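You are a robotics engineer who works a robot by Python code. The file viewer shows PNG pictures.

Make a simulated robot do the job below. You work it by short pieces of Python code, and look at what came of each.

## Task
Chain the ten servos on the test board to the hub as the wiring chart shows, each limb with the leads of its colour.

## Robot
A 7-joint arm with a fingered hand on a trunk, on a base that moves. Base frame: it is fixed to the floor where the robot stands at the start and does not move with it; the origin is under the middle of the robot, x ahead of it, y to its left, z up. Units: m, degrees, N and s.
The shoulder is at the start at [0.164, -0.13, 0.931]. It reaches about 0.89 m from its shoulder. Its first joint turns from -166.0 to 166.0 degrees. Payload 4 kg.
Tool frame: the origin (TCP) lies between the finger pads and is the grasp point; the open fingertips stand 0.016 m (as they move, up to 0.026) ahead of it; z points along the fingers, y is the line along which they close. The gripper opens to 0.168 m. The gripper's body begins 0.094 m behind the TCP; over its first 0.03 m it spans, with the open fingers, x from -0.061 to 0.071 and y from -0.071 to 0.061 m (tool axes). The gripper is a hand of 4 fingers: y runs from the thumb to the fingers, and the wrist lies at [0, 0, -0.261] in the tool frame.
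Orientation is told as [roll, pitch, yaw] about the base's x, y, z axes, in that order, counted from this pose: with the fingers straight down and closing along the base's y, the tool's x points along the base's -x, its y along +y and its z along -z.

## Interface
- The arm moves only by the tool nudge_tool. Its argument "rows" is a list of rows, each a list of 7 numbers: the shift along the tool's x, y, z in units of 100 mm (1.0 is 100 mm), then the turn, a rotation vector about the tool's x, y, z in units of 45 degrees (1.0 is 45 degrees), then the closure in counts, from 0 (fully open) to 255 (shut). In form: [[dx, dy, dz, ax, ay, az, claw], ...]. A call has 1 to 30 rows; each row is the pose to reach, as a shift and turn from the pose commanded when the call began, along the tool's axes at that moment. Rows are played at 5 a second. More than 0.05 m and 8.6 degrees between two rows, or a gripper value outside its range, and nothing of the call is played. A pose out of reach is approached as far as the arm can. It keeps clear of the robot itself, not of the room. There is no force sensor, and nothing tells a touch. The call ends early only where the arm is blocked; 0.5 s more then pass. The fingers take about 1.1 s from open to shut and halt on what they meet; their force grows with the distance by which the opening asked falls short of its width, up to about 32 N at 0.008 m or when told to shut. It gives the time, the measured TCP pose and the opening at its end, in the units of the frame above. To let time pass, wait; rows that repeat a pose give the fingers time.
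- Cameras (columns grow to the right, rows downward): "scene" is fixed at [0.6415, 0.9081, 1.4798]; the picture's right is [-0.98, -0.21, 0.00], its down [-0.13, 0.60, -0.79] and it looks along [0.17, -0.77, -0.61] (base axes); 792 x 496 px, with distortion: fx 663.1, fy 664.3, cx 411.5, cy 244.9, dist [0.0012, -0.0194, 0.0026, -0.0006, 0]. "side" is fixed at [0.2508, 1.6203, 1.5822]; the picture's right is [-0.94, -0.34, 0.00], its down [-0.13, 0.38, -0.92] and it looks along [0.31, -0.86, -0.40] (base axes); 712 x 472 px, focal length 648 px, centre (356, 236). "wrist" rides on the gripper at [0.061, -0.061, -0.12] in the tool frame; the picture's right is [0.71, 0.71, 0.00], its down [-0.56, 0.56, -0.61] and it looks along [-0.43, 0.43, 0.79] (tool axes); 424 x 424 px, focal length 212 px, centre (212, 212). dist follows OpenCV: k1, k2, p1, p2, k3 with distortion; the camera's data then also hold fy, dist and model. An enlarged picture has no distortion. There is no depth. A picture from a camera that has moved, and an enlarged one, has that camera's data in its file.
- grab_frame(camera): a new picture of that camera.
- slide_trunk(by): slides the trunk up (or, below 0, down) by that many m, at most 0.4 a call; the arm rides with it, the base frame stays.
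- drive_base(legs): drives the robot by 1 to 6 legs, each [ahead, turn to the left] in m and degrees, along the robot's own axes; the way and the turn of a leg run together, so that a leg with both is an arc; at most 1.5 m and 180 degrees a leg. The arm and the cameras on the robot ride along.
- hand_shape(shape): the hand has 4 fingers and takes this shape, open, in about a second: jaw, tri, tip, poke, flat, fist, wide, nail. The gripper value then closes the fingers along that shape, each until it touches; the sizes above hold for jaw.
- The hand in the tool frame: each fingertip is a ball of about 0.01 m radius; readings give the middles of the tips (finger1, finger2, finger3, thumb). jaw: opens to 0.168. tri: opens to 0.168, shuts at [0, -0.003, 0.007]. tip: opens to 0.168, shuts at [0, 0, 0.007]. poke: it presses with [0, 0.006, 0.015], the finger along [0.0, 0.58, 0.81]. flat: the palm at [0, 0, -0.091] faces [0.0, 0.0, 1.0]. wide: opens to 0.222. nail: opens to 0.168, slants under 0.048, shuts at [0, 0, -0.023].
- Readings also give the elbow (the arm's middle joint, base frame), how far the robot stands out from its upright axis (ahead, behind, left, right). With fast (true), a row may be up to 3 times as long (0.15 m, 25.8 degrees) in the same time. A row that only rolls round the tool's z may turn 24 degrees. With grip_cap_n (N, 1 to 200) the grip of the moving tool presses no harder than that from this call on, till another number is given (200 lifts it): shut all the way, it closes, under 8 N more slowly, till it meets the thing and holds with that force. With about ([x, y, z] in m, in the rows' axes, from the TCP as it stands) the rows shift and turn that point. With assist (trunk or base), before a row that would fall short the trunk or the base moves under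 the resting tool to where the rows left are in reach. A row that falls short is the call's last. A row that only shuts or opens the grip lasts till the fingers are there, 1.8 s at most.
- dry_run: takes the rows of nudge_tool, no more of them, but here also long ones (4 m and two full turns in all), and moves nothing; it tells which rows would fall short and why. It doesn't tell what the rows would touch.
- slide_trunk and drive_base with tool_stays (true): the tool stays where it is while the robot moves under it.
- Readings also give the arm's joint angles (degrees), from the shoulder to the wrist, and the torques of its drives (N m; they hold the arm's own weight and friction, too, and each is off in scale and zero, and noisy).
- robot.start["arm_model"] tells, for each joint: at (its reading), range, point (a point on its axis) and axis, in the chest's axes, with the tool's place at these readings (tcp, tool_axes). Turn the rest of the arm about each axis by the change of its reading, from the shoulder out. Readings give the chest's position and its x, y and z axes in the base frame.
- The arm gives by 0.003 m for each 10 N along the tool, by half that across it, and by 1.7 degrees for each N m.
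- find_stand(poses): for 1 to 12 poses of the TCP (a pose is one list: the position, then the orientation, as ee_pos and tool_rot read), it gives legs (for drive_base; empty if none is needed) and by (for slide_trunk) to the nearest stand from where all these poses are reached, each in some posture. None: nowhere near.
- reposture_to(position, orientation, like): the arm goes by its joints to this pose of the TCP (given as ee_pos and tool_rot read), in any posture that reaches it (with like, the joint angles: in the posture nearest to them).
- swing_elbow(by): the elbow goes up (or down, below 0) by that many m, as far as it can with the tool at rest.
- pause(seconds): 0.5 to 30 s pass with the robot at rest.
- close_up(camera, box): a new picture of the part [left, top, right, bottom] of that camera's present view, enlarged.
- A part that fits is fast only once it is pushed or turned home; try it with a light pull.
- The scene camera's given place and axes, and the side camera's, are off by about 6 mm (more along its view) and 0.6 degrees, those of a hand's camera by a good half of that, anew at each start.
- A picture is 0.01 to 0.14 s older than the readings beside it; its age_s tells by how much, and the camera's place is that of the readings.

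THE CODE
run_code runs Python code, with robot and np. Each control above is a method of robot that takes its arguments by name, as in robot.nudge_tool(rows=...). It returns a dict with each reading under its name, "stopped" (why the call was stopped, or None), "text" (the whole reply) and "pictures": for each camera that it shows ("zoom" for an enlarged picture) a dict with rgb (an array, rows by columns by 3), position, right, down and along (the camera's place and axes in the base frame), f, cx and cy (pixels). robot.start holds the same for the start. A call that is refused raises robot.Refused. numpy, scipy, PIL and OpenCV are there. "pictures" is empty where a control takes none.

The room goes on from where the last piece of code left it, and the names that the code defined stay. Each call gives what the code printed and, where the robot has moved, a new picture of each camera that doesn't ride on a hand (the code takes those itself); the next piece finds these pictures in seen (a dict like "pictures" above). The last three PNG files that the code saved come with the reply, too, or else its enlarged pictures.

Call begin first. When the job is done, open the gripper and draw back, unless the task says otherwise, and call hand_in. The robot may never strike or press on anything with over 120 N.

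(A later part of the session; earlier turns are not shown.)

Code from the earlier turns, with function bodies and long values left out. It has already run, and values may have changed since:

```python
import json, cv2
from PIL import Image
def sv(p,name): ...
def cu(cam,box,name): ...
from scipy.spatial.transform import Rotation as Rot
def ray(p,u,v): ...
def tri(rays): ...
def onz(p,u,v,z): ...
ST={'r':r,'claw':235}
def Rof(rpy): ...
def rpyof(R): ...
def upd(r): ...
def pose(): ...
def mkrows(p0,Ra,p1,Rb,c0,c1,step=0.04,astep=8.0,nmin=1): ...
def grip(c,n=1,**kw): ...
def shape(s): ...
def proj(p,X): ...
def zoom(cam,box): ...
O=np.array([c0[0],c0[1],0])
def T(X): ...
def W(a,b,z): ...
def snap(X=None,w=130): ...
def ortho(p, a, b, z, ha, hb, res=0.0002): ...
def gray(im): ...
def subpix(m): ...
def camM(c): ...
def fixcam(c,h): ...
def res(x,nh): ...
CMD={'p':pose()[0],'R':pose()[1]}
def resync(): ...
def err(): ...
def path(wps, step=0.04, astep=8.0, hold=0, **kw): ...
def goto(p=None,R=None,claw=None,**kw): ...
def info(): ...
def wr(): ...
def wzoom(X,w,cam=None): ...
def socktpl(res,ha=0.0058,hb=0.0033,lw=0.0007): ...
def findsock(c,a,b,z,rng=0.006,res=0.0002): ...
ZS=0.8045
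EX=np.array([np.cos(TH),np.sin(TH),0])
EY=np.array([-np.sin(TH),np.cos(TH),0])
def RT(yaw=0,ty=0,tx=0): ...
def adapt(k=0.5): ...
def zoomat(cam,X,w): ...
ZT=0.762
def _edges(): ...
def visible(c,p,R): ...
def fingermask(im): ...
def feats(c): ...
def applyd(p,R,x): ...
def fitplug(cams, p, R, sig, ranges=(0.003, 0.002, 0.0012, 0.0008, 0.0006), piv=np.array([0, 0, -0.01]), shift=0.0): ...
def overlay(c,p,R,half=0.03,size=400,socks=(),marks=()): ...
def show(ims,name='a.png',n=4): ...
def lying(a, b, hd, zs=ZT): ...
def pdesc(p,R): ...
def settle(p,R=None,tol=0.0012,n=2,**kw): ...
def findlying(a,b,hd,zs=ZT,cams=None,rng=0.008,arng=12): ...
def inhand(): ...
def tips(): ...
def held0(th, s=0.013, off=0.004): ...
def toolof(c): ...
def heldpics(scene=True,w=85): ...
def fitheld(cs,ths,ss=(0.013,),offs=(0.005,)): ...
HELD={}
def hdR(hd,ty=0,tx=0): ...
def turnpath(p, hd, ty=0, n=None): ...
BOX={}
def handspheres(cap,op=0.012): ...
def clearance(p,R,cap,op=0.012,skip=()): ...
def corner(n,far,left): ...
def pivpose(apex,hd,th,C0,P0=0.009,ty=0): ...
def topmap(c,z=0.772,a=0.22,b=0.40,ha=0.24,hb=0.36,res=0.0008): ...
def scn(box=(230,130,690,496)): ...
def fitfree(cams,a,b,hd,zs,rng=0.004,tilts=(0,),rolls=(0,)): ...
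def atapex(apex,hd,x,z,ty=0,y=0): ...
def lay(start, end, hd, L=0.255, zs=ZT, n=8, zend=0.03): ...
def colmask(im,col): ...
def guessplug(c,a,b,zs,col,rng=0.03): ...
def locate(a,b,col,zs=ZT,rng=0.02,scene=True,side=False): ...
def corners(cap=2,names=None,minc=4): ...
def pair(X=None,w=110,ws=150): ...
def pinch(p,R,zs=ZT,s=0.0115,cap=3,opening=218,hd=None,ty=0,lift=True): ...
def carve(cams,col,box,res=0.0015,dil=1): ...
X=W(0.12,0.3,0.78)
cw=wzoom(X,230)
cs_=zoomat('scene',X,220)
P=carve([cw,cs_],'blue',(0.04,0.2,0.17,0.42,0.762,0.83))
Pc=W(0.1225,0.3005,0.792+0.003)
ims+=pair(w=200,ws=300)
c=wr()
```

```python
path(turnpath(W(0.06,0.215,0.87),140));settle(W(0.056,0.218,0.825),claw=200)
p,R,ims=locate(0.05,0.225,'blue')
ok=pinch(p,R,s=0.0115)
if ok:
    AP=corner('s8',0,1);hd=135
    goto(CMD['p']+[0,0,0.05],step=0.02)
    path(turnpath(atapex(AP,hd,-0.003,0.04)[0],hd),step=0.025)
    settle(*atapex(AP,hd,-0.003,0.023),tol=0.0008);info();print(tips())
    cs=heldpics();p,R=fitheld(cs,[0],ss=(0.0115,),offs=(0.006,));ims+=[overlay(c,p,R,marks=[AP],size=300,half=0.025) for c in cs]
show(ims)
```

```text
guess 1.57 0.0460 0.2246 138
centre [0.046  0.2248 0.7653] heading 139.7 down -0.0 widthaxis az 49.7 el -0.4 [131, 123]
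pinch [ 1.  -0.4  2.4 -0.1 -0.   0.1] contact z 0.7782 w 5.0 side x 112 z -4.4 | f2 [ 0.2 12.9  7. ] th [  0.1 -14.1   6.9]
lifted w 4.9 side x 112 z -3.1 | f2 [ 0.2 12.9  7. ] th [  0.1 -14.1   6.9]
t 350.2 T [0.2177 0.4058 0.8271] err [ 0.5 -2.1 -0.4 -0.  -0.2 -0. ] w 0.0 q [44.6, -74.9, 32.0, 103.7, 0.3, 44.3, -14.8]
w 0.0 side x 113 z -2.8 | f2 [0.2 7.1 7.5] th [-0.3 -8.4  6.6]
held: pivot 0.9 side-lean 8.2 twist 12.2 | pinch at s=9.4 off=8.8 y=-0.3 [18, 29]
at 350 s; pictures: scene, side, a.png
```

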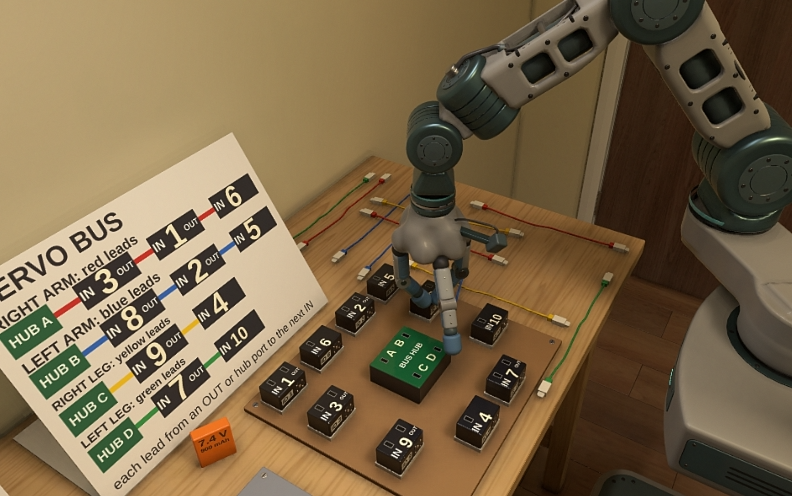

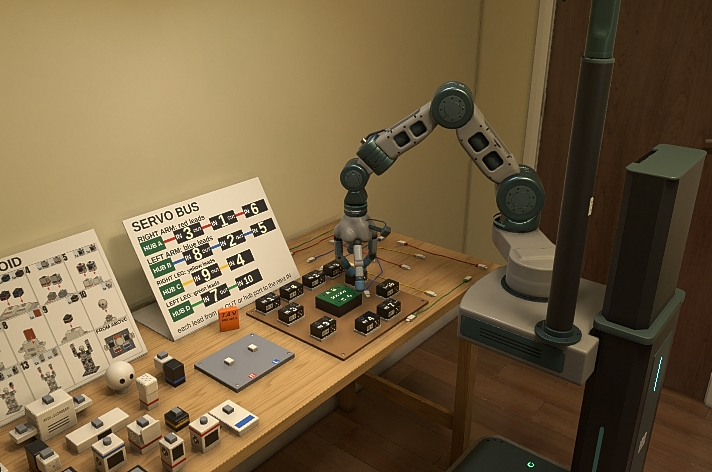

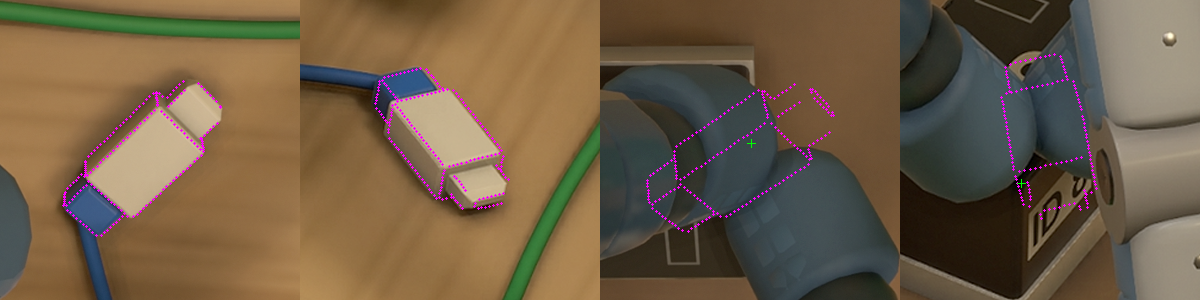

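```python
print(ST['r']['trunk travel left (down, up)'])
goto(CMD['p']+[0,0,0.05],claw=200)
def park(hd=90): path(turnpath(W(0.10,0.13,0.97),hd),hold=1)
park()
def overview(name='a.png',z=0.768,a=0.27,b=0.36,ha=0.28,hb=0.36,res=0.0009):
    Image.fromarray(topmap(scn(),z=z,a=a,b=b,ha=ha,hb=hb,res=res)).save(name)
overview()
```

```text
[-0.549, 0.041]
at 353 s; pictures: scene, side, a.png
```

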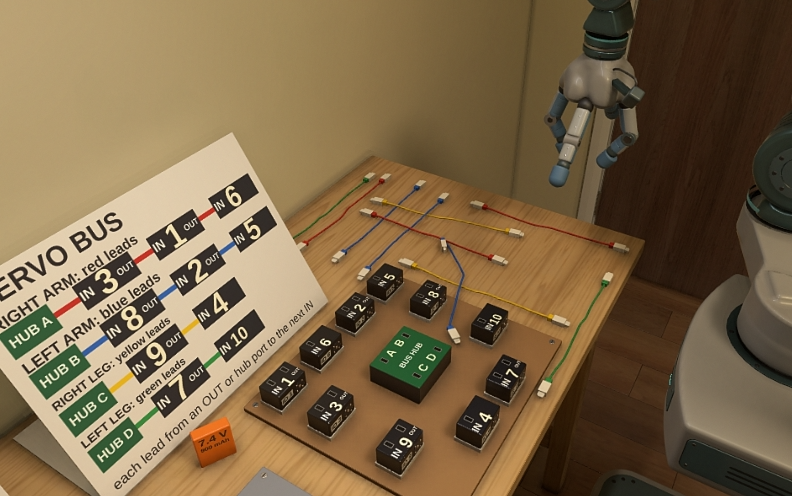

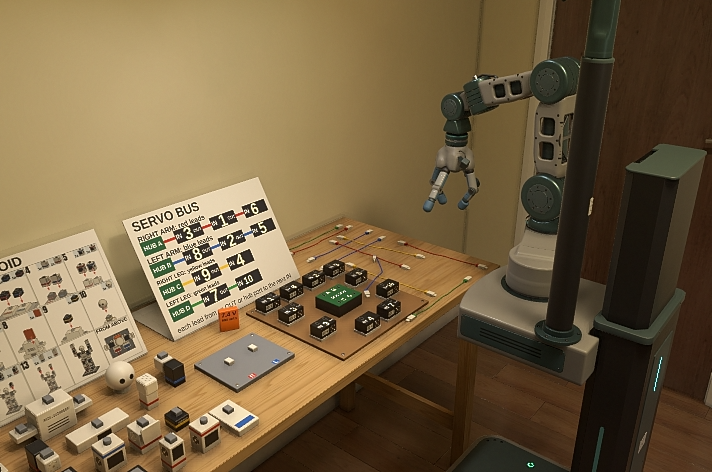

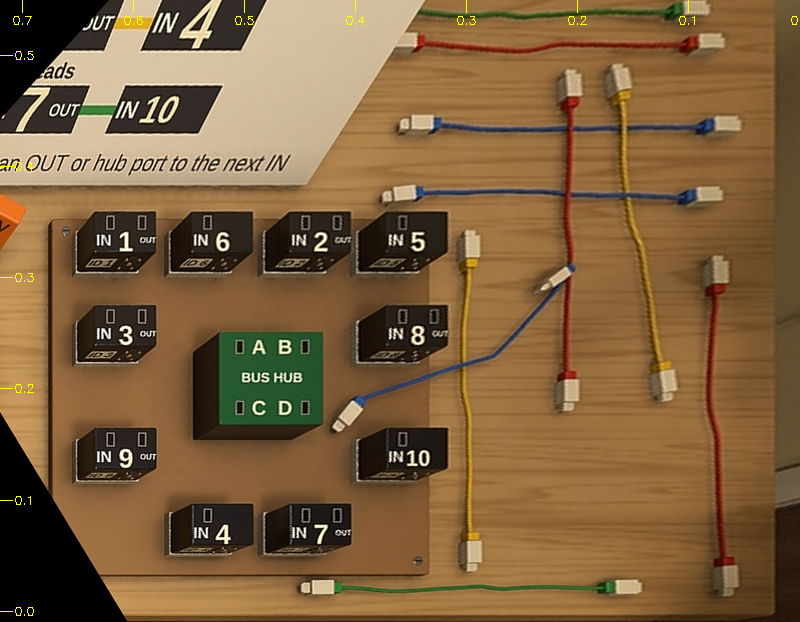

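```python
path(turnpath(W(0.297,0.073,0.86),0));settle(W(0.297,0.073,0.82),claw=200)
ims=[]
for cap in (1,2):
    p,R,im=locate(0.304,0.073,'red',scene=False,rng=0.012)
    ok=pinch(p,R,cap=cap,opening=222)
    for i in range(3):
        cs=heldpics(scene=False);p,R=fitheld(cs,[0],ss=(0.0115,),offs=(0.006,));print(ST['r']['time'],tips())
        upd(robot.pause(seconds=3))
    ims+=[overlay(cs[0],p,R,size=300,half=0.025)]
    goto(CMD['p']-[0,0,0.0145],step=0.008,hold=1);grip(205,1);goto(CMD['p']+[0,0,0.04]-0.005*EX,hold=1)
show(ims)
```

```text
guess 1.56 0.3052 0.0726 0
centre [0.3053 0.0726 0.7659] heading 1.2 down -1.1 widthaxis az -88.8 el 2.2 [171]
pinch [ 0.5 -0.5  1.1 -0.1  0.2 -0.1] contact z 0.7769 w 10.0 side x 124 z -11.7 | f2 [-0.7 14.1  6.4] th [ -0.3 -14.7   6.7]
lifted w 11.0 side x 122 z -10.8 | f2 [ 0.6 14.9  7.2] th [ -0.3 -15.1   6.3]
held: pivot -0.5 side-lean 0.5 twist -0.2 | pinch at s=11.2 off=7.9 y=0.1 [115]
363.7 w 11.0 side x 122 z -10.8 | f2 [ 0.6 14.9  7.2] th [ -0.3 -15.1   6.3]
held: pivot -0.1 side-lean 0.9 twist 1.3 | pinch at s=11.2 off=8.2 y=-0.2 [116]
366.8 w 11.0 side x 122 z -10.8 | f2 [ 0.6 14.9  7.2] th [ -0.3 -15.1   6.3]
held: pivot -0.5 side-lean 0.6 twist -0.6 | pinch at s=11.1 off=8.2 y=0.0 [118]
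369.8 w 11.0 side x 122 z -10.8 | f2 [ 0.6 14.9  7.2] th [ -0.3 -15.1   6.3]
guess 1.56 0.3044 0.0742 0
centre [0.305  0.0743 0.7663] heading 1.7 down -0.4 widthaxis az -88.3 el 2.2 [169]
pinch [ 0.1  0.8  2.   0.  -0.  -0. ] contact z 0.7778 w 10.0 side x 119 z -8.7 | f2 [-0.4 14.2  7. ] th [ -0.3 -15.1   7.5]
lifted w 10.1 side x 118 z -9.1 | f2 [-0.4 14.2  7. ] th [ -0.3 -15.1   7.5]
held: pivot -0.5 side-lean -0.3 twist -3.1 | pinch at s=10.0 off=8.6 y=1.0 [110]
383.2 w 10.1 side x 118 z -9.1 | f2 [-0.4 14.2  7. ] th [ -0.3 -15.1   7.5]
held: pivot -0.9 side-lean -0.2 twist -2.9 | pinch at s=9.9 off=8.6 y=1.0 [111]
386.2 w 10.1 side x 118 z -9.1 | f2 [-0.4 14.2  7. ] th [ -0.3 -15.1   7.5]
held: pivot -0.8 side-lean -0.2 twist -3.1 | pinch at s=10.0 off=8.5 y=1.0 [114]
389.2 w 10.1 side x 118 z -9.1 | f2 [-0.4 14.2  7. ] th [ -0.3 -15.1   7.5]
at 395 s; pictures: scene, side, a.png
```

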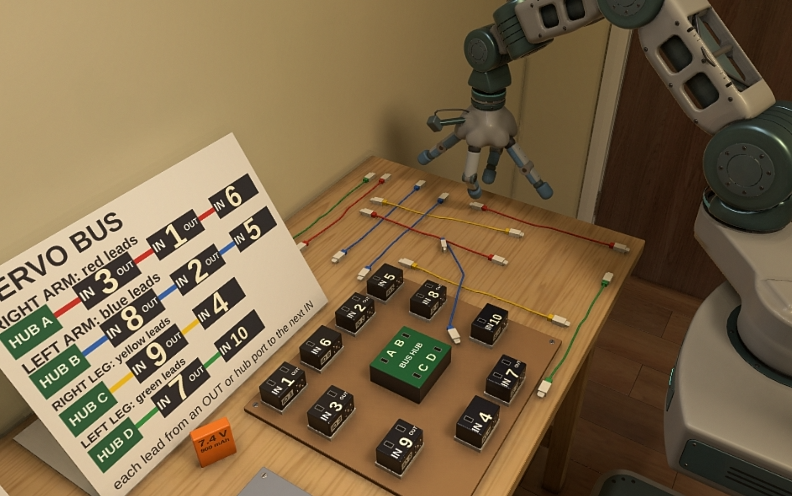

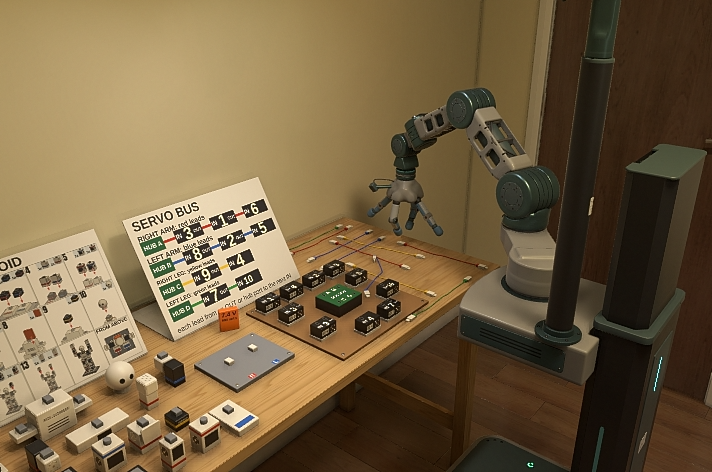

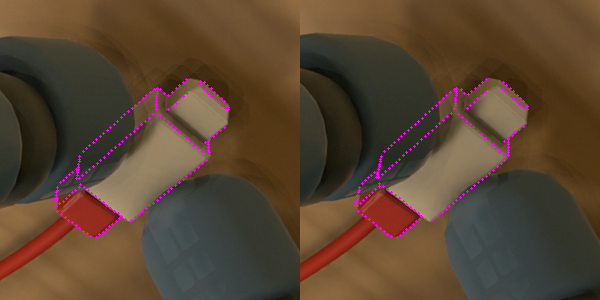

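```python
ZB=0.769
path(turnpath(W(0.185,0.395,0.89),140));settle(W(0.185,0.40,0.85),claw=200)
p,R,ims=locate(0.178,0.405,'blue',zs=ZB);show(ims)
def pickclear(p,R,zs,s=0.0115,op=0.02,tys=(0,4,7,10,-4,-7,-10),flip=(0,)):
    z=R[:,2];h=np.degrees(np.arctan2(z@EY,z@EX));G=p-z*s
    for ty in tys:
        Rg=hdR(h,ty);print(ty,{k:(float(v[0]),v[1]) for k,v in clearance(np.r_[G[:2],zs+0.0155]-Rg@[0,0,0.007]*[1,1,0],Rg,1,op).items()})
pickclear(p,R,ZB,tys=(0,7,10))
```

```text
guess 1.60 0.1760 0.4134 138
centre [0.1745 0.4134 0.7751] heading 140.2 down -0.0 widthaxis az 50.2 el 0.8 [138, 150]
0 {'rear': (1.6, 's8'), 'pinch': (-11.4, 's10'), 'front': (-12.1, 's7')}
7 {'rear': (-1.2, 's8'), 'pinch': (-9.0, 's10'), 'front': (-4.7, 's7')}
10 {'rear': (-5.1, 'board'), 'pinch': (-8.0, 's10'), 'front': (1.5, 's7')}
at 401 s; pictures: scene, side, a.png
```

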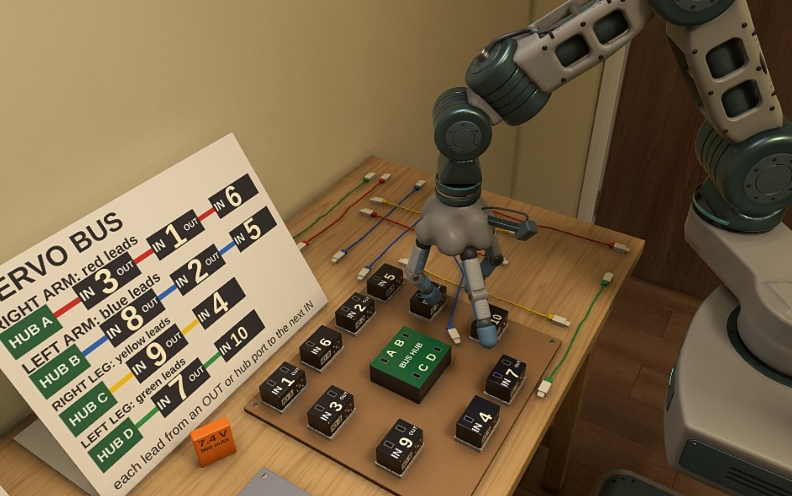

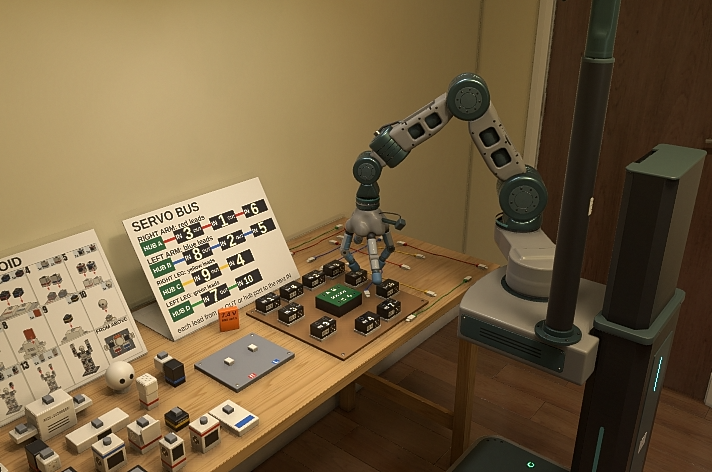

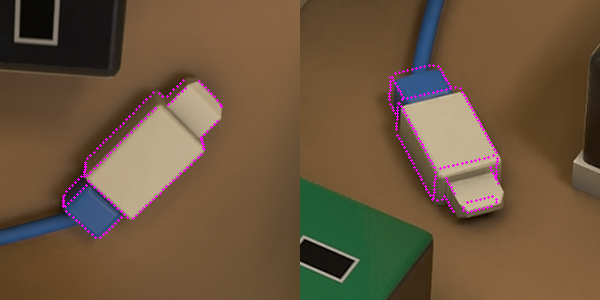

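```python
ZB=0.770;BOX['board']=BOX['board'][:4]+(ZB,)
path(turnpath(W(0.30,0.21,0.88),120));settle(W(0.302,0.21,0.825),claw=200)
p,R,ims=locate(0.298,0.222,'blue',side=True);show(ims+[cv2.resize(wzoom(p,120)['rgb'],(300,300))])
```

```text
guess 1.18 0.3004 0.2212 120
centre [0.3002 0.2209 0.7655] heading 120.4 down 14.0 widthaxis az -54.6 el -76.0 [110, 39]
at 404 s; pictures: scene, side, a.png
```

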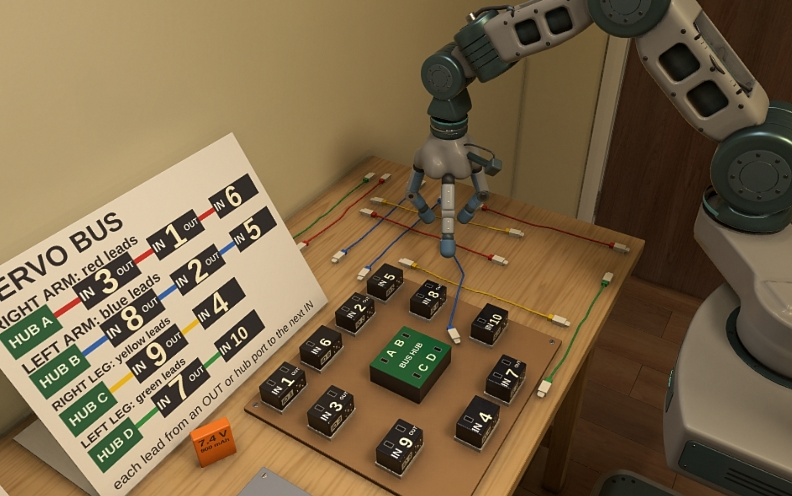

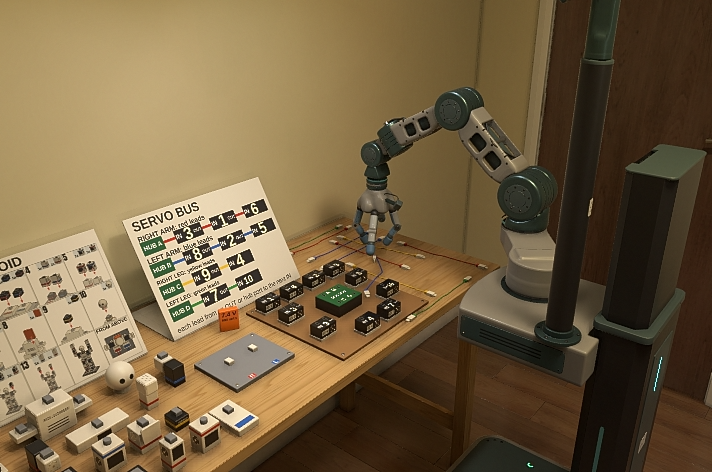

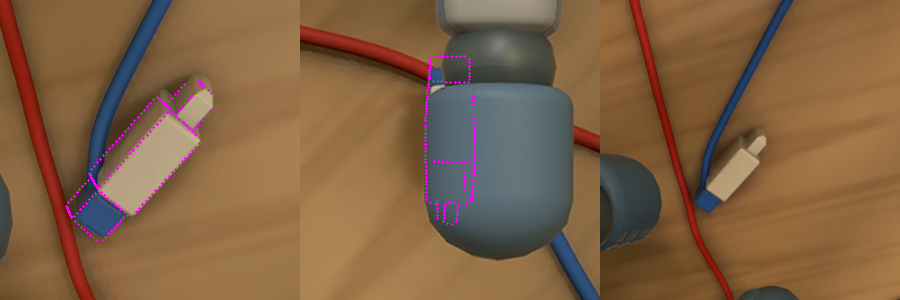

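```python
G=p-R[:,2]*0.009;ST['hd']=120
settle(np.r_[G[:2],ZT+0.03],hdR(120.4),claw=224,tol=0.001,grip_cap_n=2)
goto(np.r_[G[:2],ZT+0.0172],step=0.004,hold=1);print(np.round(err(),1))
grip(255,2,grip_cap_n=2);print(tips())
goto(CMD['p']+[0,0,0.03],step=0.008,hold=1);print(tips());ims=pair()
if ST['r']['grip_width']>0.003:
    path(turnpath(W(0.28,0.21,0.84),200),step=0.02,hold=1);ims+=pair(w=160,ws=250)
    path(turnpath(W(0.25,0.15,0.84),275),step=0.02,hold=1);ims+=pair(w=160,ws=250);print(tips());info()
show(ims[::2]+ims[1::2],n=len(ims)//2)
```

```text
[ 0.4 -0.4  1.8  0.1 -0.1  0.3]
w 2.9 side x 117 z -7.3 | f2 [ 0.2 11.2  6.5] th [  0.2 -11.6   6.5]
w 2.8 side x 116 z -5.5 | f2 [ 0.2 11.2  6.5] th [  0.2 -11.6   6.5]
at 410 s; pictures: scene, side, a.png
```

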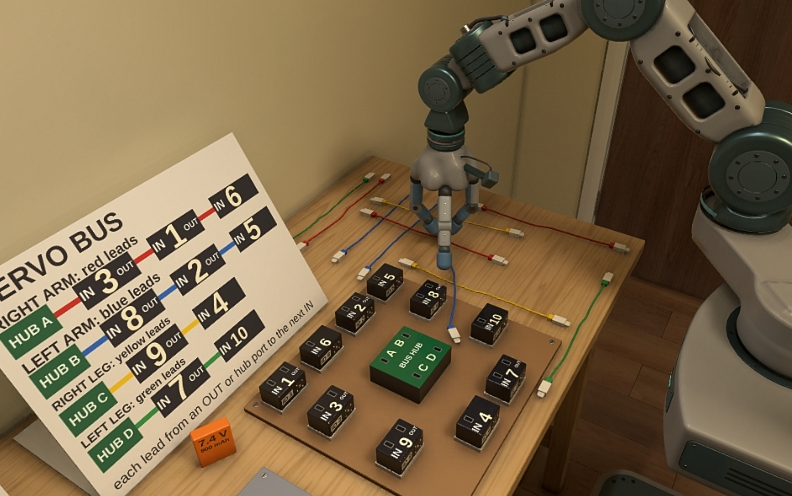

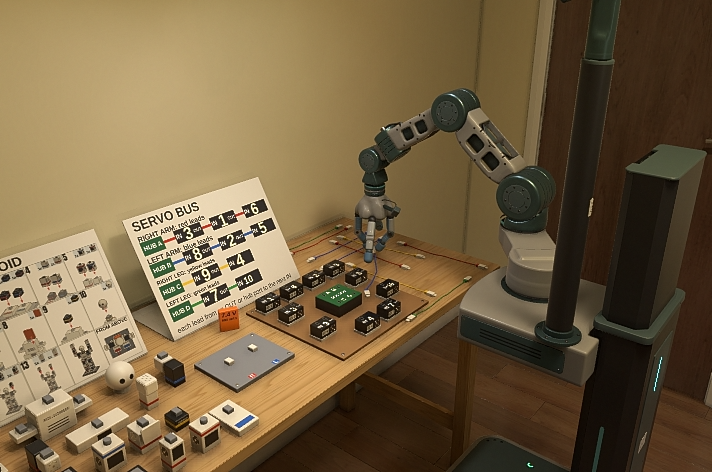

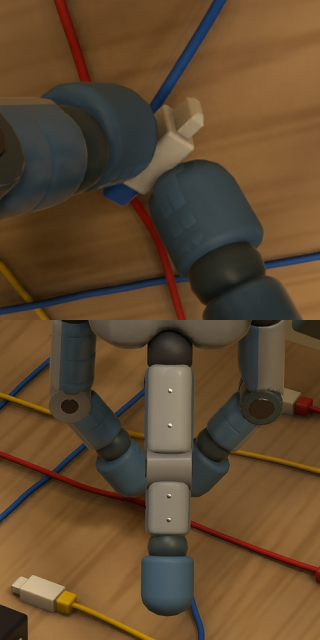

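```python
path(turnpath(W(0.30,0.23,0.83),30),step=0.02,hold=1);ims=pair(w=160,ws=250)
path(turnpath(W(0.31,0.20,0.83),-45),step=0.02,hold=1);ims+=pair(w=160,ws=250);print(tips());info()
path(turnpath(W(0.31,0.10,0.83),-50),step=0.02,hold=1);ims+=pair(w=160,ws=350);print(tips());info()
show(ims[::2]+ims[1::2],n=len(ims)//2)
```

```text
w 2.8 side x 116 z -5.5 | f2 [ 0.2 11.2  6.5] th [  0.2 -11.6   6.5]
t 415.3 T [0.3107 0.2009 0.832 ] err [ 0.7  0.9  2.  -0.2 -0.   0.2] w 0.0028 q [39.4, -36.7, 36.8, 94.7, 0.2, 48.5, 132.7]
w 2.8 side x 116 z -5.5 | f2 [ 0.2 11.2  6.5] th [  0.2 -11.6   6.5]
t 417.1 T [0.3109 0.0985 0.8307] err [ 0.9 -1.5  0.7 -0.2  0.4  0.2] w 0.0028 q [44.6, -30.7, 41.0, 86.8, 0.5, 52.0, 126.2]
at 417 s; pictures: scene, side, a.png
```

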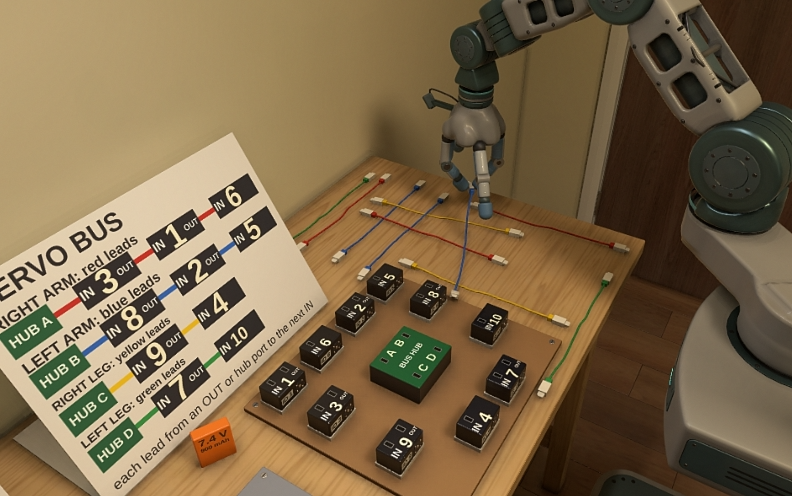

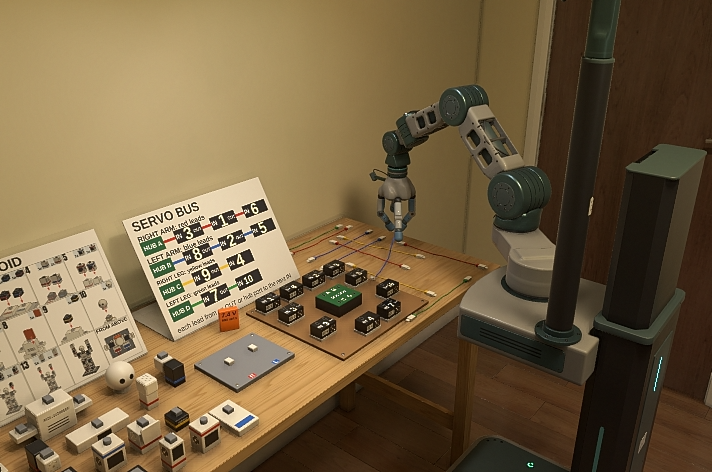

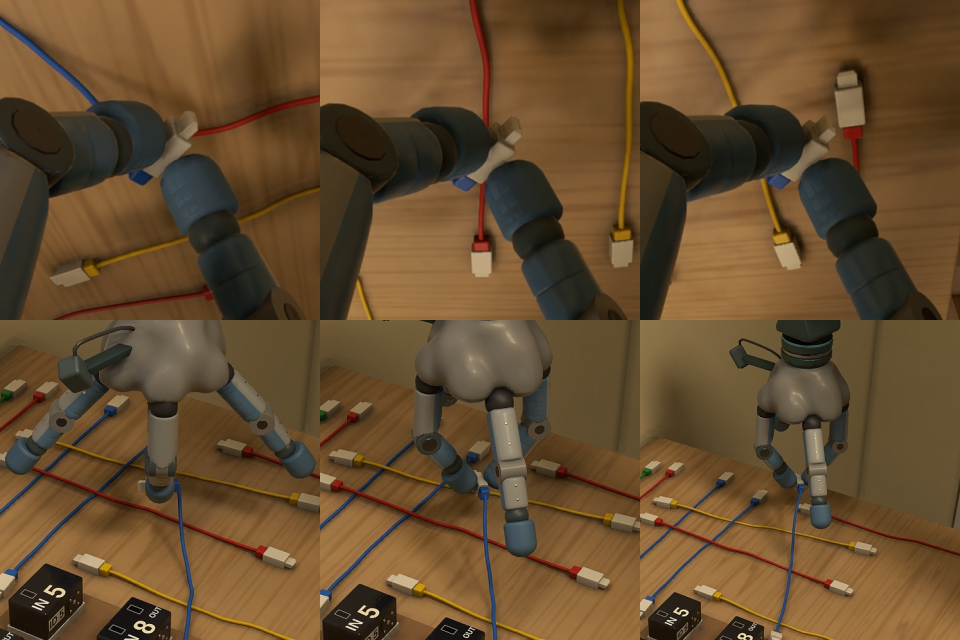

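```python
goto(W(0.27,0.04,0.81),hdR(-60),step=0.02);ST['hd']=-60
Rr=hdR(-60,0,40);print(clearance(W(0.27,0.035,0.792),Rr,2))
goto(W(0.27,0.035,0.80),Rr);goto(W(0.27,0.035,0.792),hold=1);info()
grip(215,1);goto(CMD['p']+[0,0,0.06]);goto(None,hdR(-60))
park(90);overview()
```

```text
{'rear': (np.float64(25.5), 'table'), 'front': (np.float64(25.5), 'table')}
t 420.7 T [0.2705 0.0354 0.7928] err [ 0.5  0.4  0.8  0.1 -0.1  0.2] w 0.0028 q [69.5, -27.2, 47.5, 105.0, -38.5, 10.3, 121.1]
at 429 s; pictures: scene, side, a.png
```

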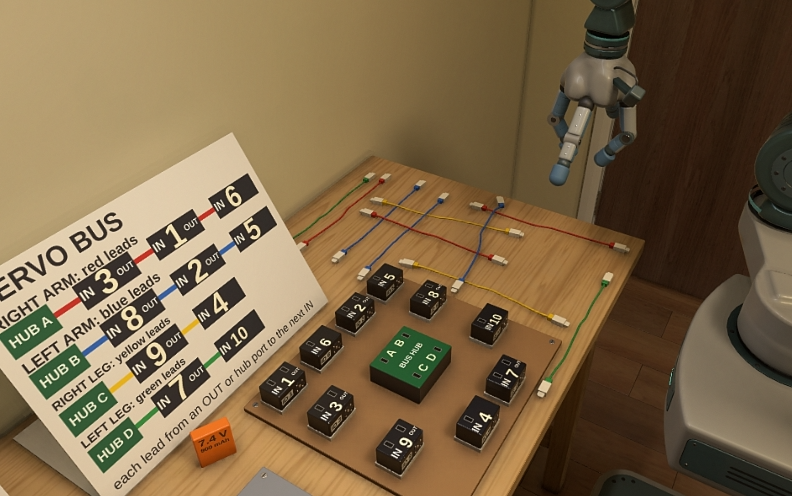

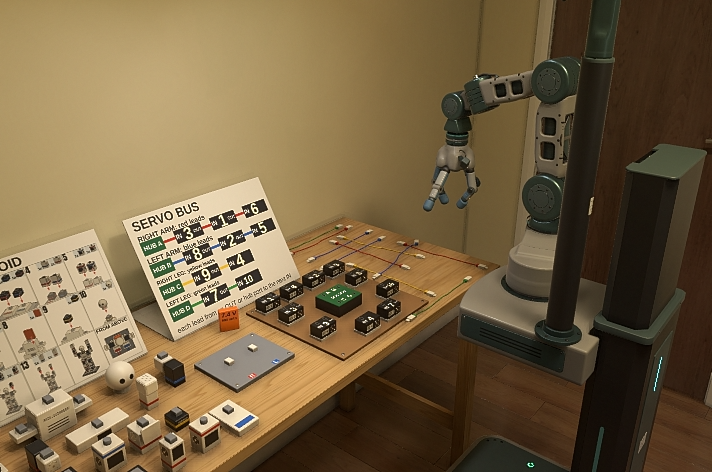

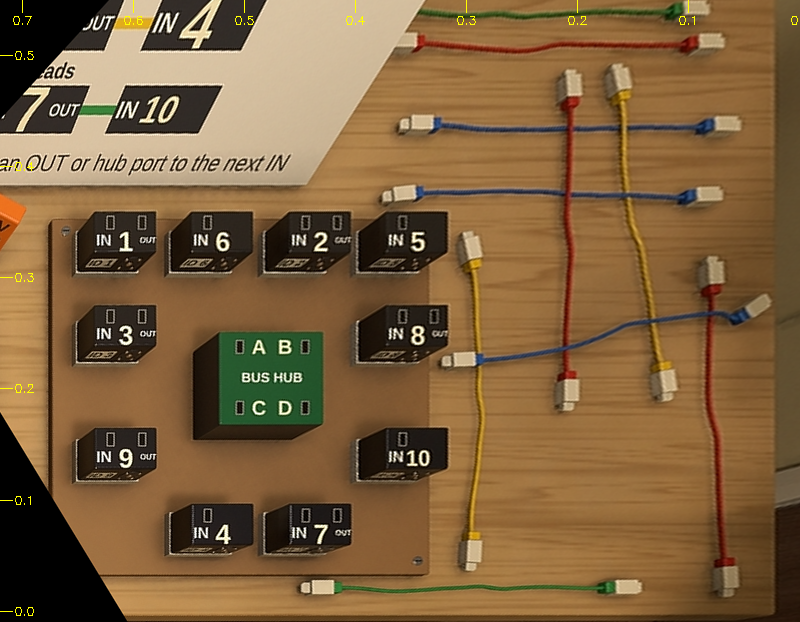

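```python
settle(W(0.227,0.297,0.845),hdR(90),claw=200)
p,R,ims=locate(0.225,0.305,'blue',side=True);show(ims)
pickclear(p,R,ZT,tys=(0,4,7))
```

```text
guess 1.56 0.2278 0.3030 90
centre [0.2274 0.3034 0.7664] heading 92.1 down 1.0 widthaxis az 2.2 el 1.2 [153, 123]
0 {'rear': (15.8, 'table'), 'front': (-8.1, 's8')}
4 {'rear': (7.5, 'table'), 'front': (-5.0, 's8')}
7 {'rear': (1.2, 'table'), 'front': (-3.7, 's8')}
at 433 s; pictures: scene, side, a.png
```

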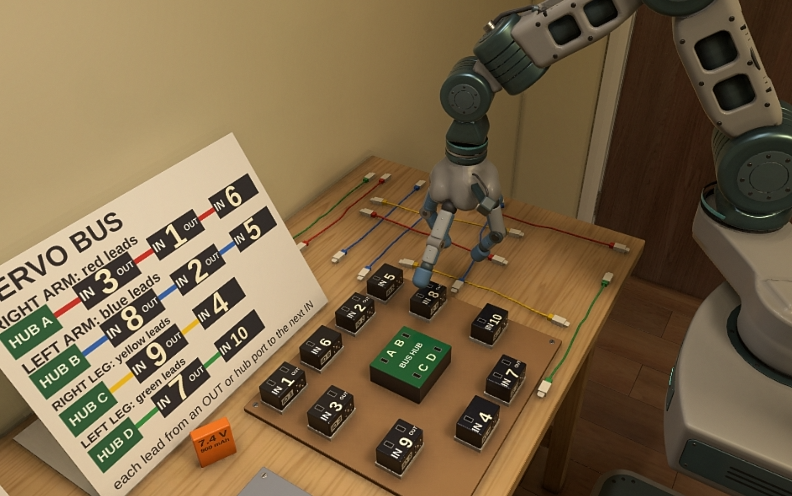

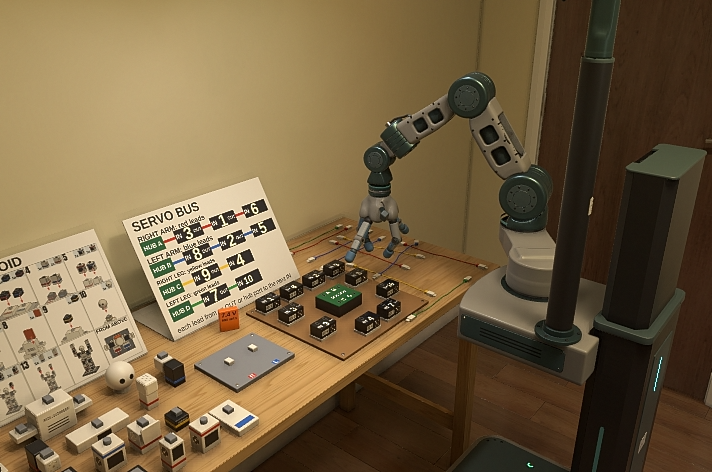

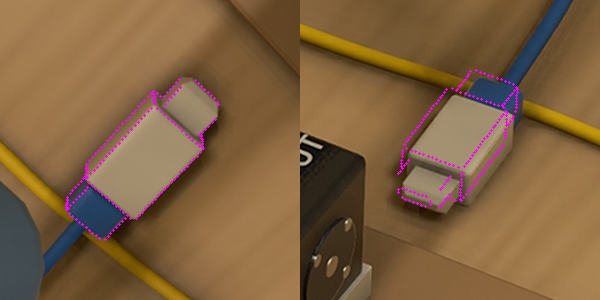

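```python
def pinch(p,R,zs=ZT,s=0.0115,cap=1,opening=222,dh=0,ty=0,lift=True,hd=None):
    z=R[:,2];h=np.degrees(np.arctan2(z@EY,z@EX))+dh;G=p-z*s
    h0=ST['hd'] if hd is None else hd;h=h+360*round((h0-h)/360);ST['hd']=h
    Rg=hdR(h,ty);o=-Rg@[0,0,0.007]*[1,1,0]
    cl=clearance(np.r_[G[:2],zs+0.0155]+o,Rg,1,0.02);print({k:(float(v[0]),v[1]) for k,v in cl.items()})
    if min([v[0] for v in cl.values()]+[9])<0: raise RuntimeError('no room')
    if CMD['p'][2]>zs+0.05: goto(np.r_[G[:2],CMD['p'][2]]+o,Rg,claw=opening,grip_cap_n=cap)
    settle(np.r_[G[:2],zs+0.027]+o,Rg,claw=opening,tol=0.001,grip_cap_n=cap,step=0.02)
    goto(np.r_[G[:2],zs+0.019]+o,step=0.006,hold=1);adapt(0.6)
    goto(np.r_[G[:2],zs+0.0138]+o,step=0.003,hold=1);e=err()
    zc=pose()[0][2]
    goto(np.r_[G[:2],min(zc-0.0004,zs+0.0155)]+o)
    grip(255,2,grip_cap_n=cap);print('pinch',np.round(e,1),'contact z %.4f'%zc,tips())
    if lift: goto(CMD['p']+[0,0,0.016],step=0.008);print('lifted',tips())
    return ST['r']['grip_width']>0.005
ok=pinch(p,R,dh=9,ty=0)
if ok:
    AP=corner('s8',0,1);hd=135
    goto(CMD['p']+[0,0,0.05],step=0.015)
    path(turnpath(atapex(AP,hd,-0.003,0.04)[0],hd),step=0.02)
    settle(*atapex(AP,hd,-0.003,0.022),tol=0.0008);info();print(tips())
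    cs=heldpics();p,R=fitheld(cs,[0],ss=(0.0115,),offs=(0.006,));ims=[overlay(c,p,R,marks=[AP],size=300,half=0.025) for c in cs]
    for z in (0.016,0.013,0.010):
        if ST['r']['grip_width']<0.005: break
        goto(*atapex(AP,hd,-0.003,z),step=0.003,hold=2);print(z,np.round(err()[:3],1),tips())
        cs=heldpics();p,R=fitheld(cs,[0,10],ss=(0.012,),offs=(z-0.0114,));ims+=[overlay(c,p,R,marks=[AP],size=300,half=0.025) for c in cs]
    show(ims[::2]+ims[1::2],n=len(ims)//2)
```

```text
{'rear': (15.8, 'table'), 'front': (0.4, 's8')}
pinch [ 0.3 -1.4  1.6 -0.   0.   0. ] contact z 0.7774 w 9.9 side x 124 z -12.0 | f2 [ 0.3 15.3  6.9] th [ -0.5 -13.1   6.9]
lifted w 11.7 side x 122 z -11.1 | f2 [ 0.3 15.3  6.9] th [  0.7 -14.4   5.6]
t 444.5 T [0.2153 0.4091 0.8264] err [-1.8  1.2 -0.1 -0.5  0.1 -0. ] w 0.0117 q [41.5, -71.3, 30.3, 106.8, -0.3, 42.5, -14.8]
w 11.7 side x 122 z -10.2 | f2 [ 0.3 15.3  6.9] th [  0.7 -14.4   5.6]
held: pivot -1.7 side-lean 7.7 twist 0.2 | pinch at s=12.0 off=7.9 y=-0.0 [97, 101]
0.016 [-1.7  1.4  2.4] w 11.7 side x 122 z -10.2 | f2 [ 0.3 15.3  6.9] th [  0.7 -14.4   5.6]
held: pivot 3.2 side-lean 10.8 twist 3.1 | pinch at s=12.3 off=8.1 y=-0.3 [99, 79]
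0.013 [-0.9  1.1  0.4] w 11.8 side x 122 z -10.2 | f2 [ 0.3 15.3  6.9] th [  0.7 -14.4   5.6]
held: pivot 7.7 side-lean 7.3 twist 1.8 | pinch at s=12.5 off=7.2 y=-0.5 [93, 90]
0.01 [-1.1  0.8 -0.1] w 11.8 side x 122 z -10.2 | f2 [ 0.3 15.3  6.9] th [  0.7 -14.4   5.6]
held: pivot 13.4 side-lean 8.7 twist 5.3 | pinch at s=12.6 off=2.5 y=0.2 [100, 89]
at 448 s; pictures: scene, side, a.png
```

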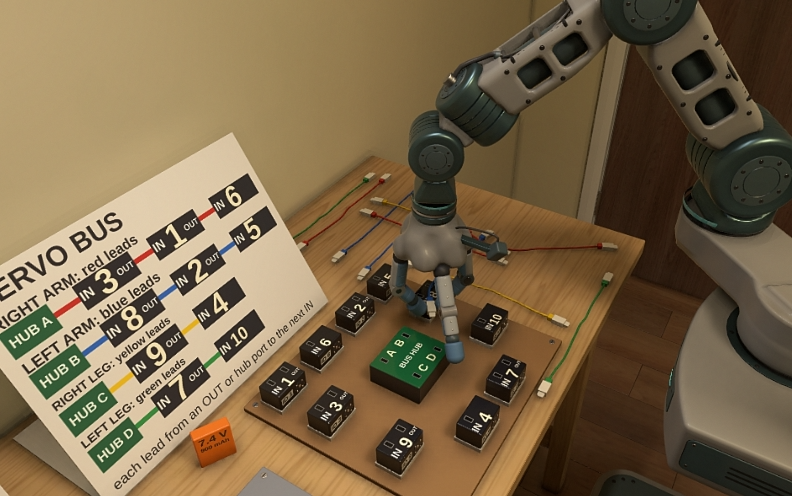

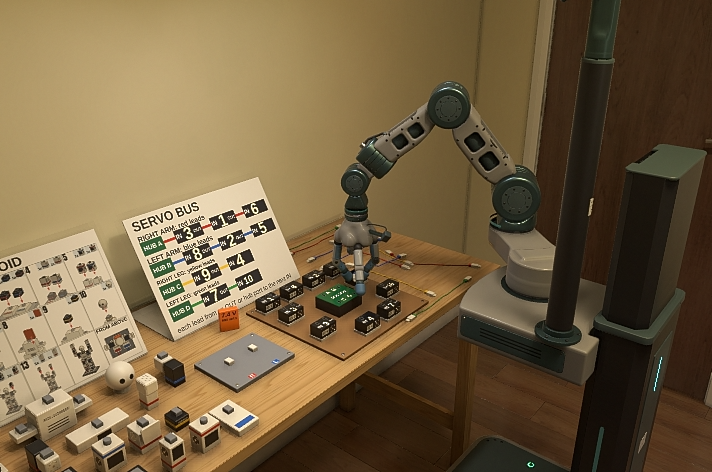

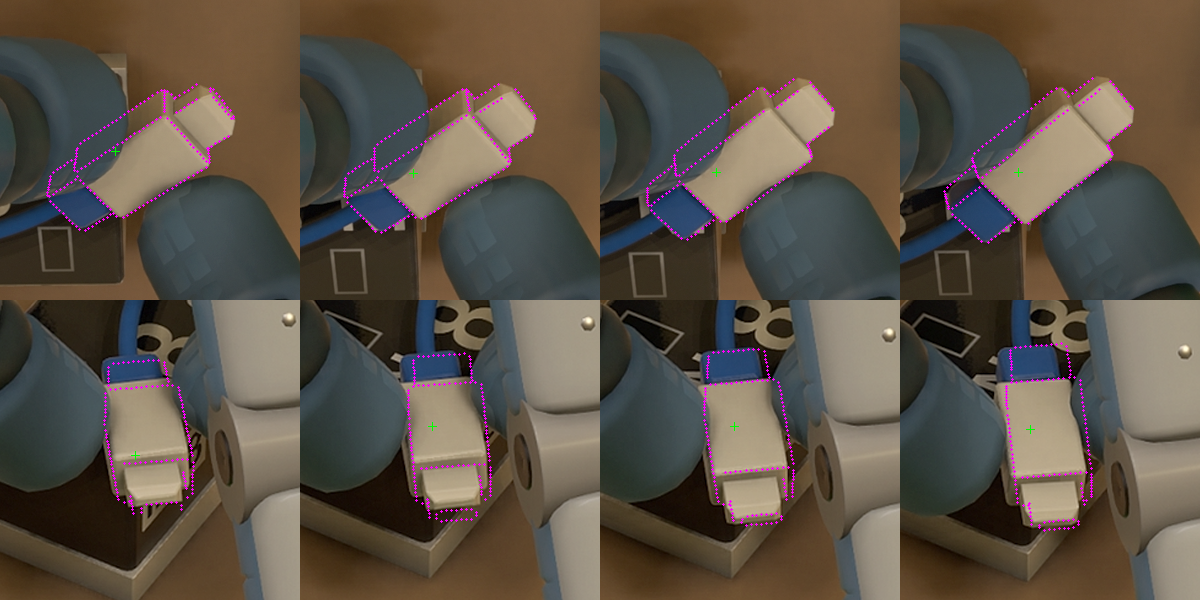

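```python
goto(*atapex(AP,hd,-0.003,0.0085),step=0.003,hold=1)
cs=heldpics();p,R=fitheld(cs,[15],ss=(0.012,),offs=(-0.001,));last=round(np.degrees(np.arctan2(HELD['R'][2,2],HELD['R'][0,2])))
ims=[overlay(c,p,R,marks=[AP],size=260,half=0.025) for c in cs]
C0=(-0.011,-0.004)
for th in [20,35,50,65,80,92]:
    p1,R1=pivpose(AP,hd,th,C0,P0=0.006)
    goto(p1,R1,step=0.003,hold=1);print(th,np.round(err()[:3],1),tips())
    cs=heldpics();p,R=fitheld(cs,sorted({last,last+15}),ss=(0.0125,),offs=(0,));last=round(np.degrees(np.arctan2(HELD['R'][2,2],HELD['R'][0,2])))
    ims+=[overlay(c,p,R,size=260,half=0.025) for c in cs]
    if ST['r']['grip_width']<0.003 or (th>=30 and last<th-30): break
show(ims[2::2]+ims[3::2],n=len(ims)//2-1)
```

```text
held: pivot 17.2 side-lean 7.2 twist -2.7 | pinch at s=12.5 off=1.6 y=0.5 [114, 98]
20 [-1.1  2.4 -0.2] w 11.8 side x 122 z -10.2 | f2 [ 0.3 15.3  6.9] th [  0.7 -14.4   5.6]
held: pivot 17.3 side-lean 7.0 twist -2.2 | pinch at s=12.4 off=1.4 y=0.6 [112, 93]
35 [-0.5  1.1  0.4] w 11.8 side x 122 z -10.2 | f2 [ 0.3 15.3  6.9] th [  0.7 -14.4   5.6]
held: pivot 26.6 side-lean 7.5 twist -2.6 | pinch at s=12.3 off=0.5 y=0.7 [127, 125]
50 [-0.6 -1.3  0.9] w 11.8 side x 122 z -10.2 | f2 [ 0.3 15.3  6.9] th [  0.7 -14.4   5.6]
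held: pivot 41.1 side-lean 8.1 twist -4.1 | pinch at s=12.4 off=-0.1 y=0.4 [131, 121]
65 [-2.6  0.9  1.2] w 11.7 side x 122 z -10.2 | f2 [ 0.3 15.3  6.9] th [  0.7 -14.4   5.6]
held: pivot 46.4 side-lean 10.4 twist -3.5 | pinch at s=12.5 off=-0.7 y=0.4 [143, 121]
80 [-2.9  2.   1.1] w 11.7 side x 122 z -10.2 | f2 [ 0.3 15.3  6.9] th [  0.7 -14.4   5.6]
held: pivot 56.1 side-lean 10.0 twist -4.6 | pinch at s=12.8 off=-0.8 y=0.1 [122, 121]
92 [-1.8  0.8  0.8] w 11.7 side x 122 z -10.2 | f2 [ 0.3 15.3  6.9] th [  0.7 -14.4   5.6]
held: pivot 66.8 side-lean 10.6 twist -5.5 | pinch at s=12.7 off=-3.1 y=0.2 [93, 116]
at 455 s; pictures: scene, side, a.png
```

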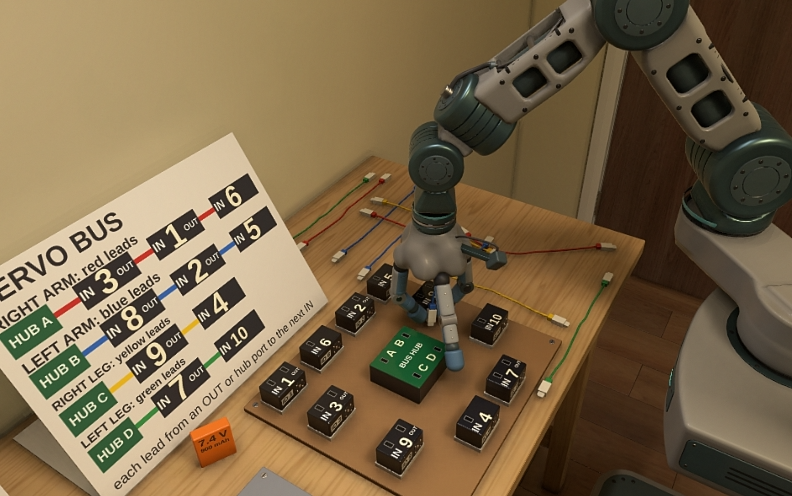

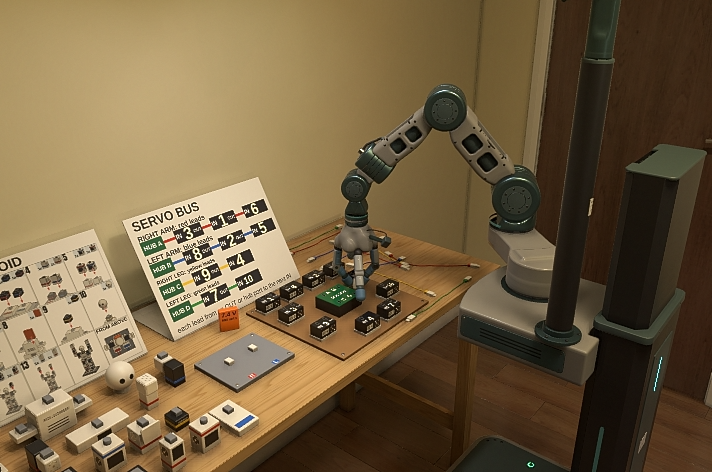

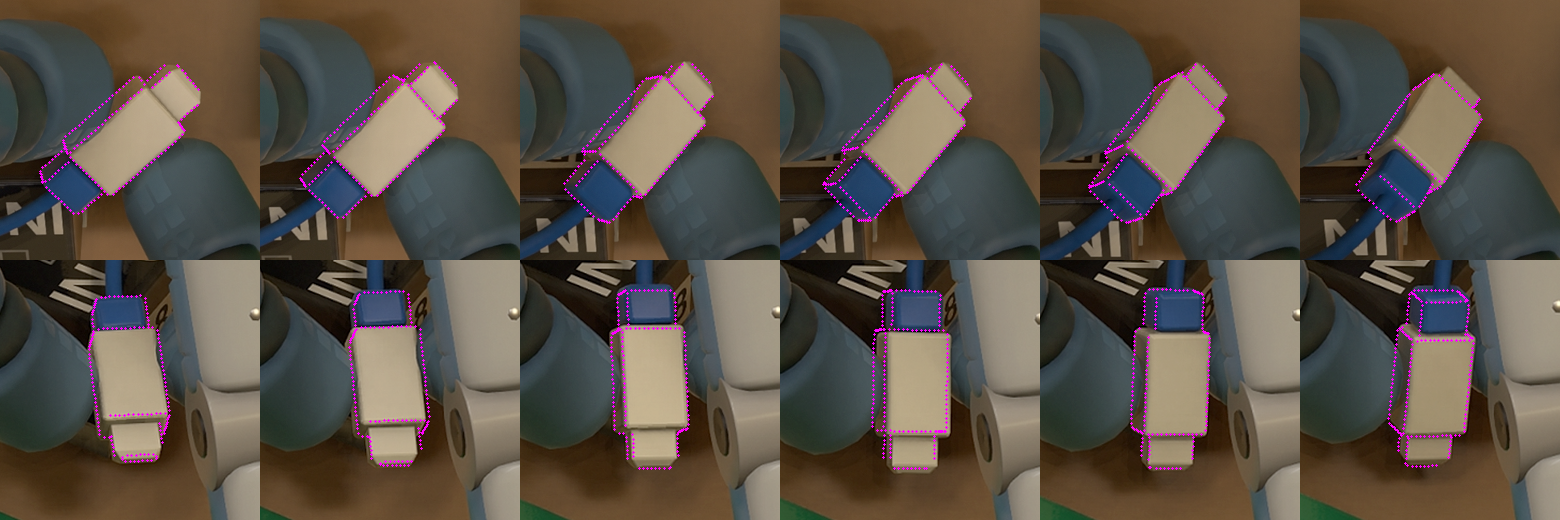

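```python
def hstate():
    pl,Rl=HELD['p'],HELD['R'];d=Rl.T@(np.array([0,0,0.005])-pl)
    return np.degrees(np.arctan2(Rl[2,2],Rl[0,2])),-d[2],d[0]
def refit(cs,dths=(0,),w=True):
    pt,Rt=toolof(cs[0]);best=None
    for dth in dths:
        Q=Rot.from_euler('y',-dth,degrees=True).as_matrix();c0=np.array([0,0,0.005])
        p,R=c0+Q@(HELD['p']-c0),Q@HELD['R']
        o=fitplug(cs,pt+Rt@p,Rt@R,[0.003,0.001,0.003,0.1,0.2,0.1],ranges=(0.0025,0.0015,0.001,0.0007),shift=0.001)
        if best is None or sum(o[2])>sum(best[2]): best=o
    p,R,q,x=fitplug(cs,best[0],best[1],[0.003,0.002,0.003,0.2,0.25,0.2],ranges=(0.001,0.0007,0.0006),shift=0.001)
    pl,Rl=Rt.T@(p-pt),Rt.T@R;d=Rl.T@(np.array([0,0,0.005])-pl)
    print('held: pivot %.1f side-lean %.1f twist %.1f | pinch at s=%.1f off=%.1f y=%.1f'%(np.degrees(np.arctan2(Rl[2,2],Rl[0,2])),np.degrees(np.arcsin(Rl[1,2])),np.degrees(np.arcsin(Rl[1,0])),-d[2]*1000,d[0]*1000,d[1]*1000),q,np.round(x[6:]*1000,1))
    HELD['p'],HELD['R']=pl,Rl
    return p,R
path([(CMD['p']+CMD['R']@[0.005,0,0],None,None),(CMD['p']+CMD['R']@[0.005,0,-0.045],None,None)],step=0.012)
WALL=W(0.237,BOX['s8'][2],ZS)
path(turnpath(atapex(WALL,90,0.018,0.04)[0],90),step=0.02)
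settle(*atapex(WALL,90,0.016,0.0195),step=0.01);info()
cs=heldpics();p,R=refit(cs);ims=[overlay(c,p,R,size=260,half=0.025) for c in cs]
for x in (0.010,0.007,0.004):
    goto(*atapex(WALL,90,x,0.0195),step=0.003,hold=1);print(x,np.round(err()[:3],1),tips())
    cs=heldpics();p,R=refit(cs,(0,8));ims+=[overlay(c,p,R,size=260,half=0.025) for c in cs]
    if hstate()[0]>86: break
show(ims[::2]+ims[1::2],n=len(ims)//2)
```

```text
t 460.0 T [0.2375 0.3373 0.8246] err [ 0.5 -0.3  0.6  0.1  0.1 -0.2] w 0.0079 q [44.7, -64.2, 30.6, 106.8, -0.1, 42.7, 19.6]
held: pivot 50.3 side-lean 0.9 twist -4.2 | pinch at s=15.9 off=0.3 y=-1.3 [56, 26] [0.2 0.1]
0.01 [-0.1 -0.6  0.6] w 7.9 side x 122 z -11.2 | f2 [ 0.7 14.2  6.1] th [  0.2 -13.3   6.5]
held: pivot 43.9 side-lean -2.0 twist 3.3 | pinch at s=17.7 off=8.2 y=-3.5 [44, 34] [-0.4  0.4]
0.007 [ 0.4 -0.9  0.8] w 7.9 side x 122 z -11.2 | f2 [ 0.7 14.2  6.1] th [  0.2 -13.3   6.5]
held: pivot 54.5 side-lean -1.6 twist 2.9 | pinch at s=19.0 off=10.0 y=-3.0 [48, 34] [ 0.4 -0.1]
0.004 [ 0.8 -0.8  1.2] w 7.9 side x 122 z -11.2 | f2 [ 0.7 14.2  6.1] th [  0.2 -13.3   6.5]
held: pivot 47.5 side-lean -5.2 twist 4.7 | pinch at s=19.2 off=10.6 y=-3.7 [31, 57] [-0.1 -0. ]
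at 462 s; pictures: scene, side, a.png
```

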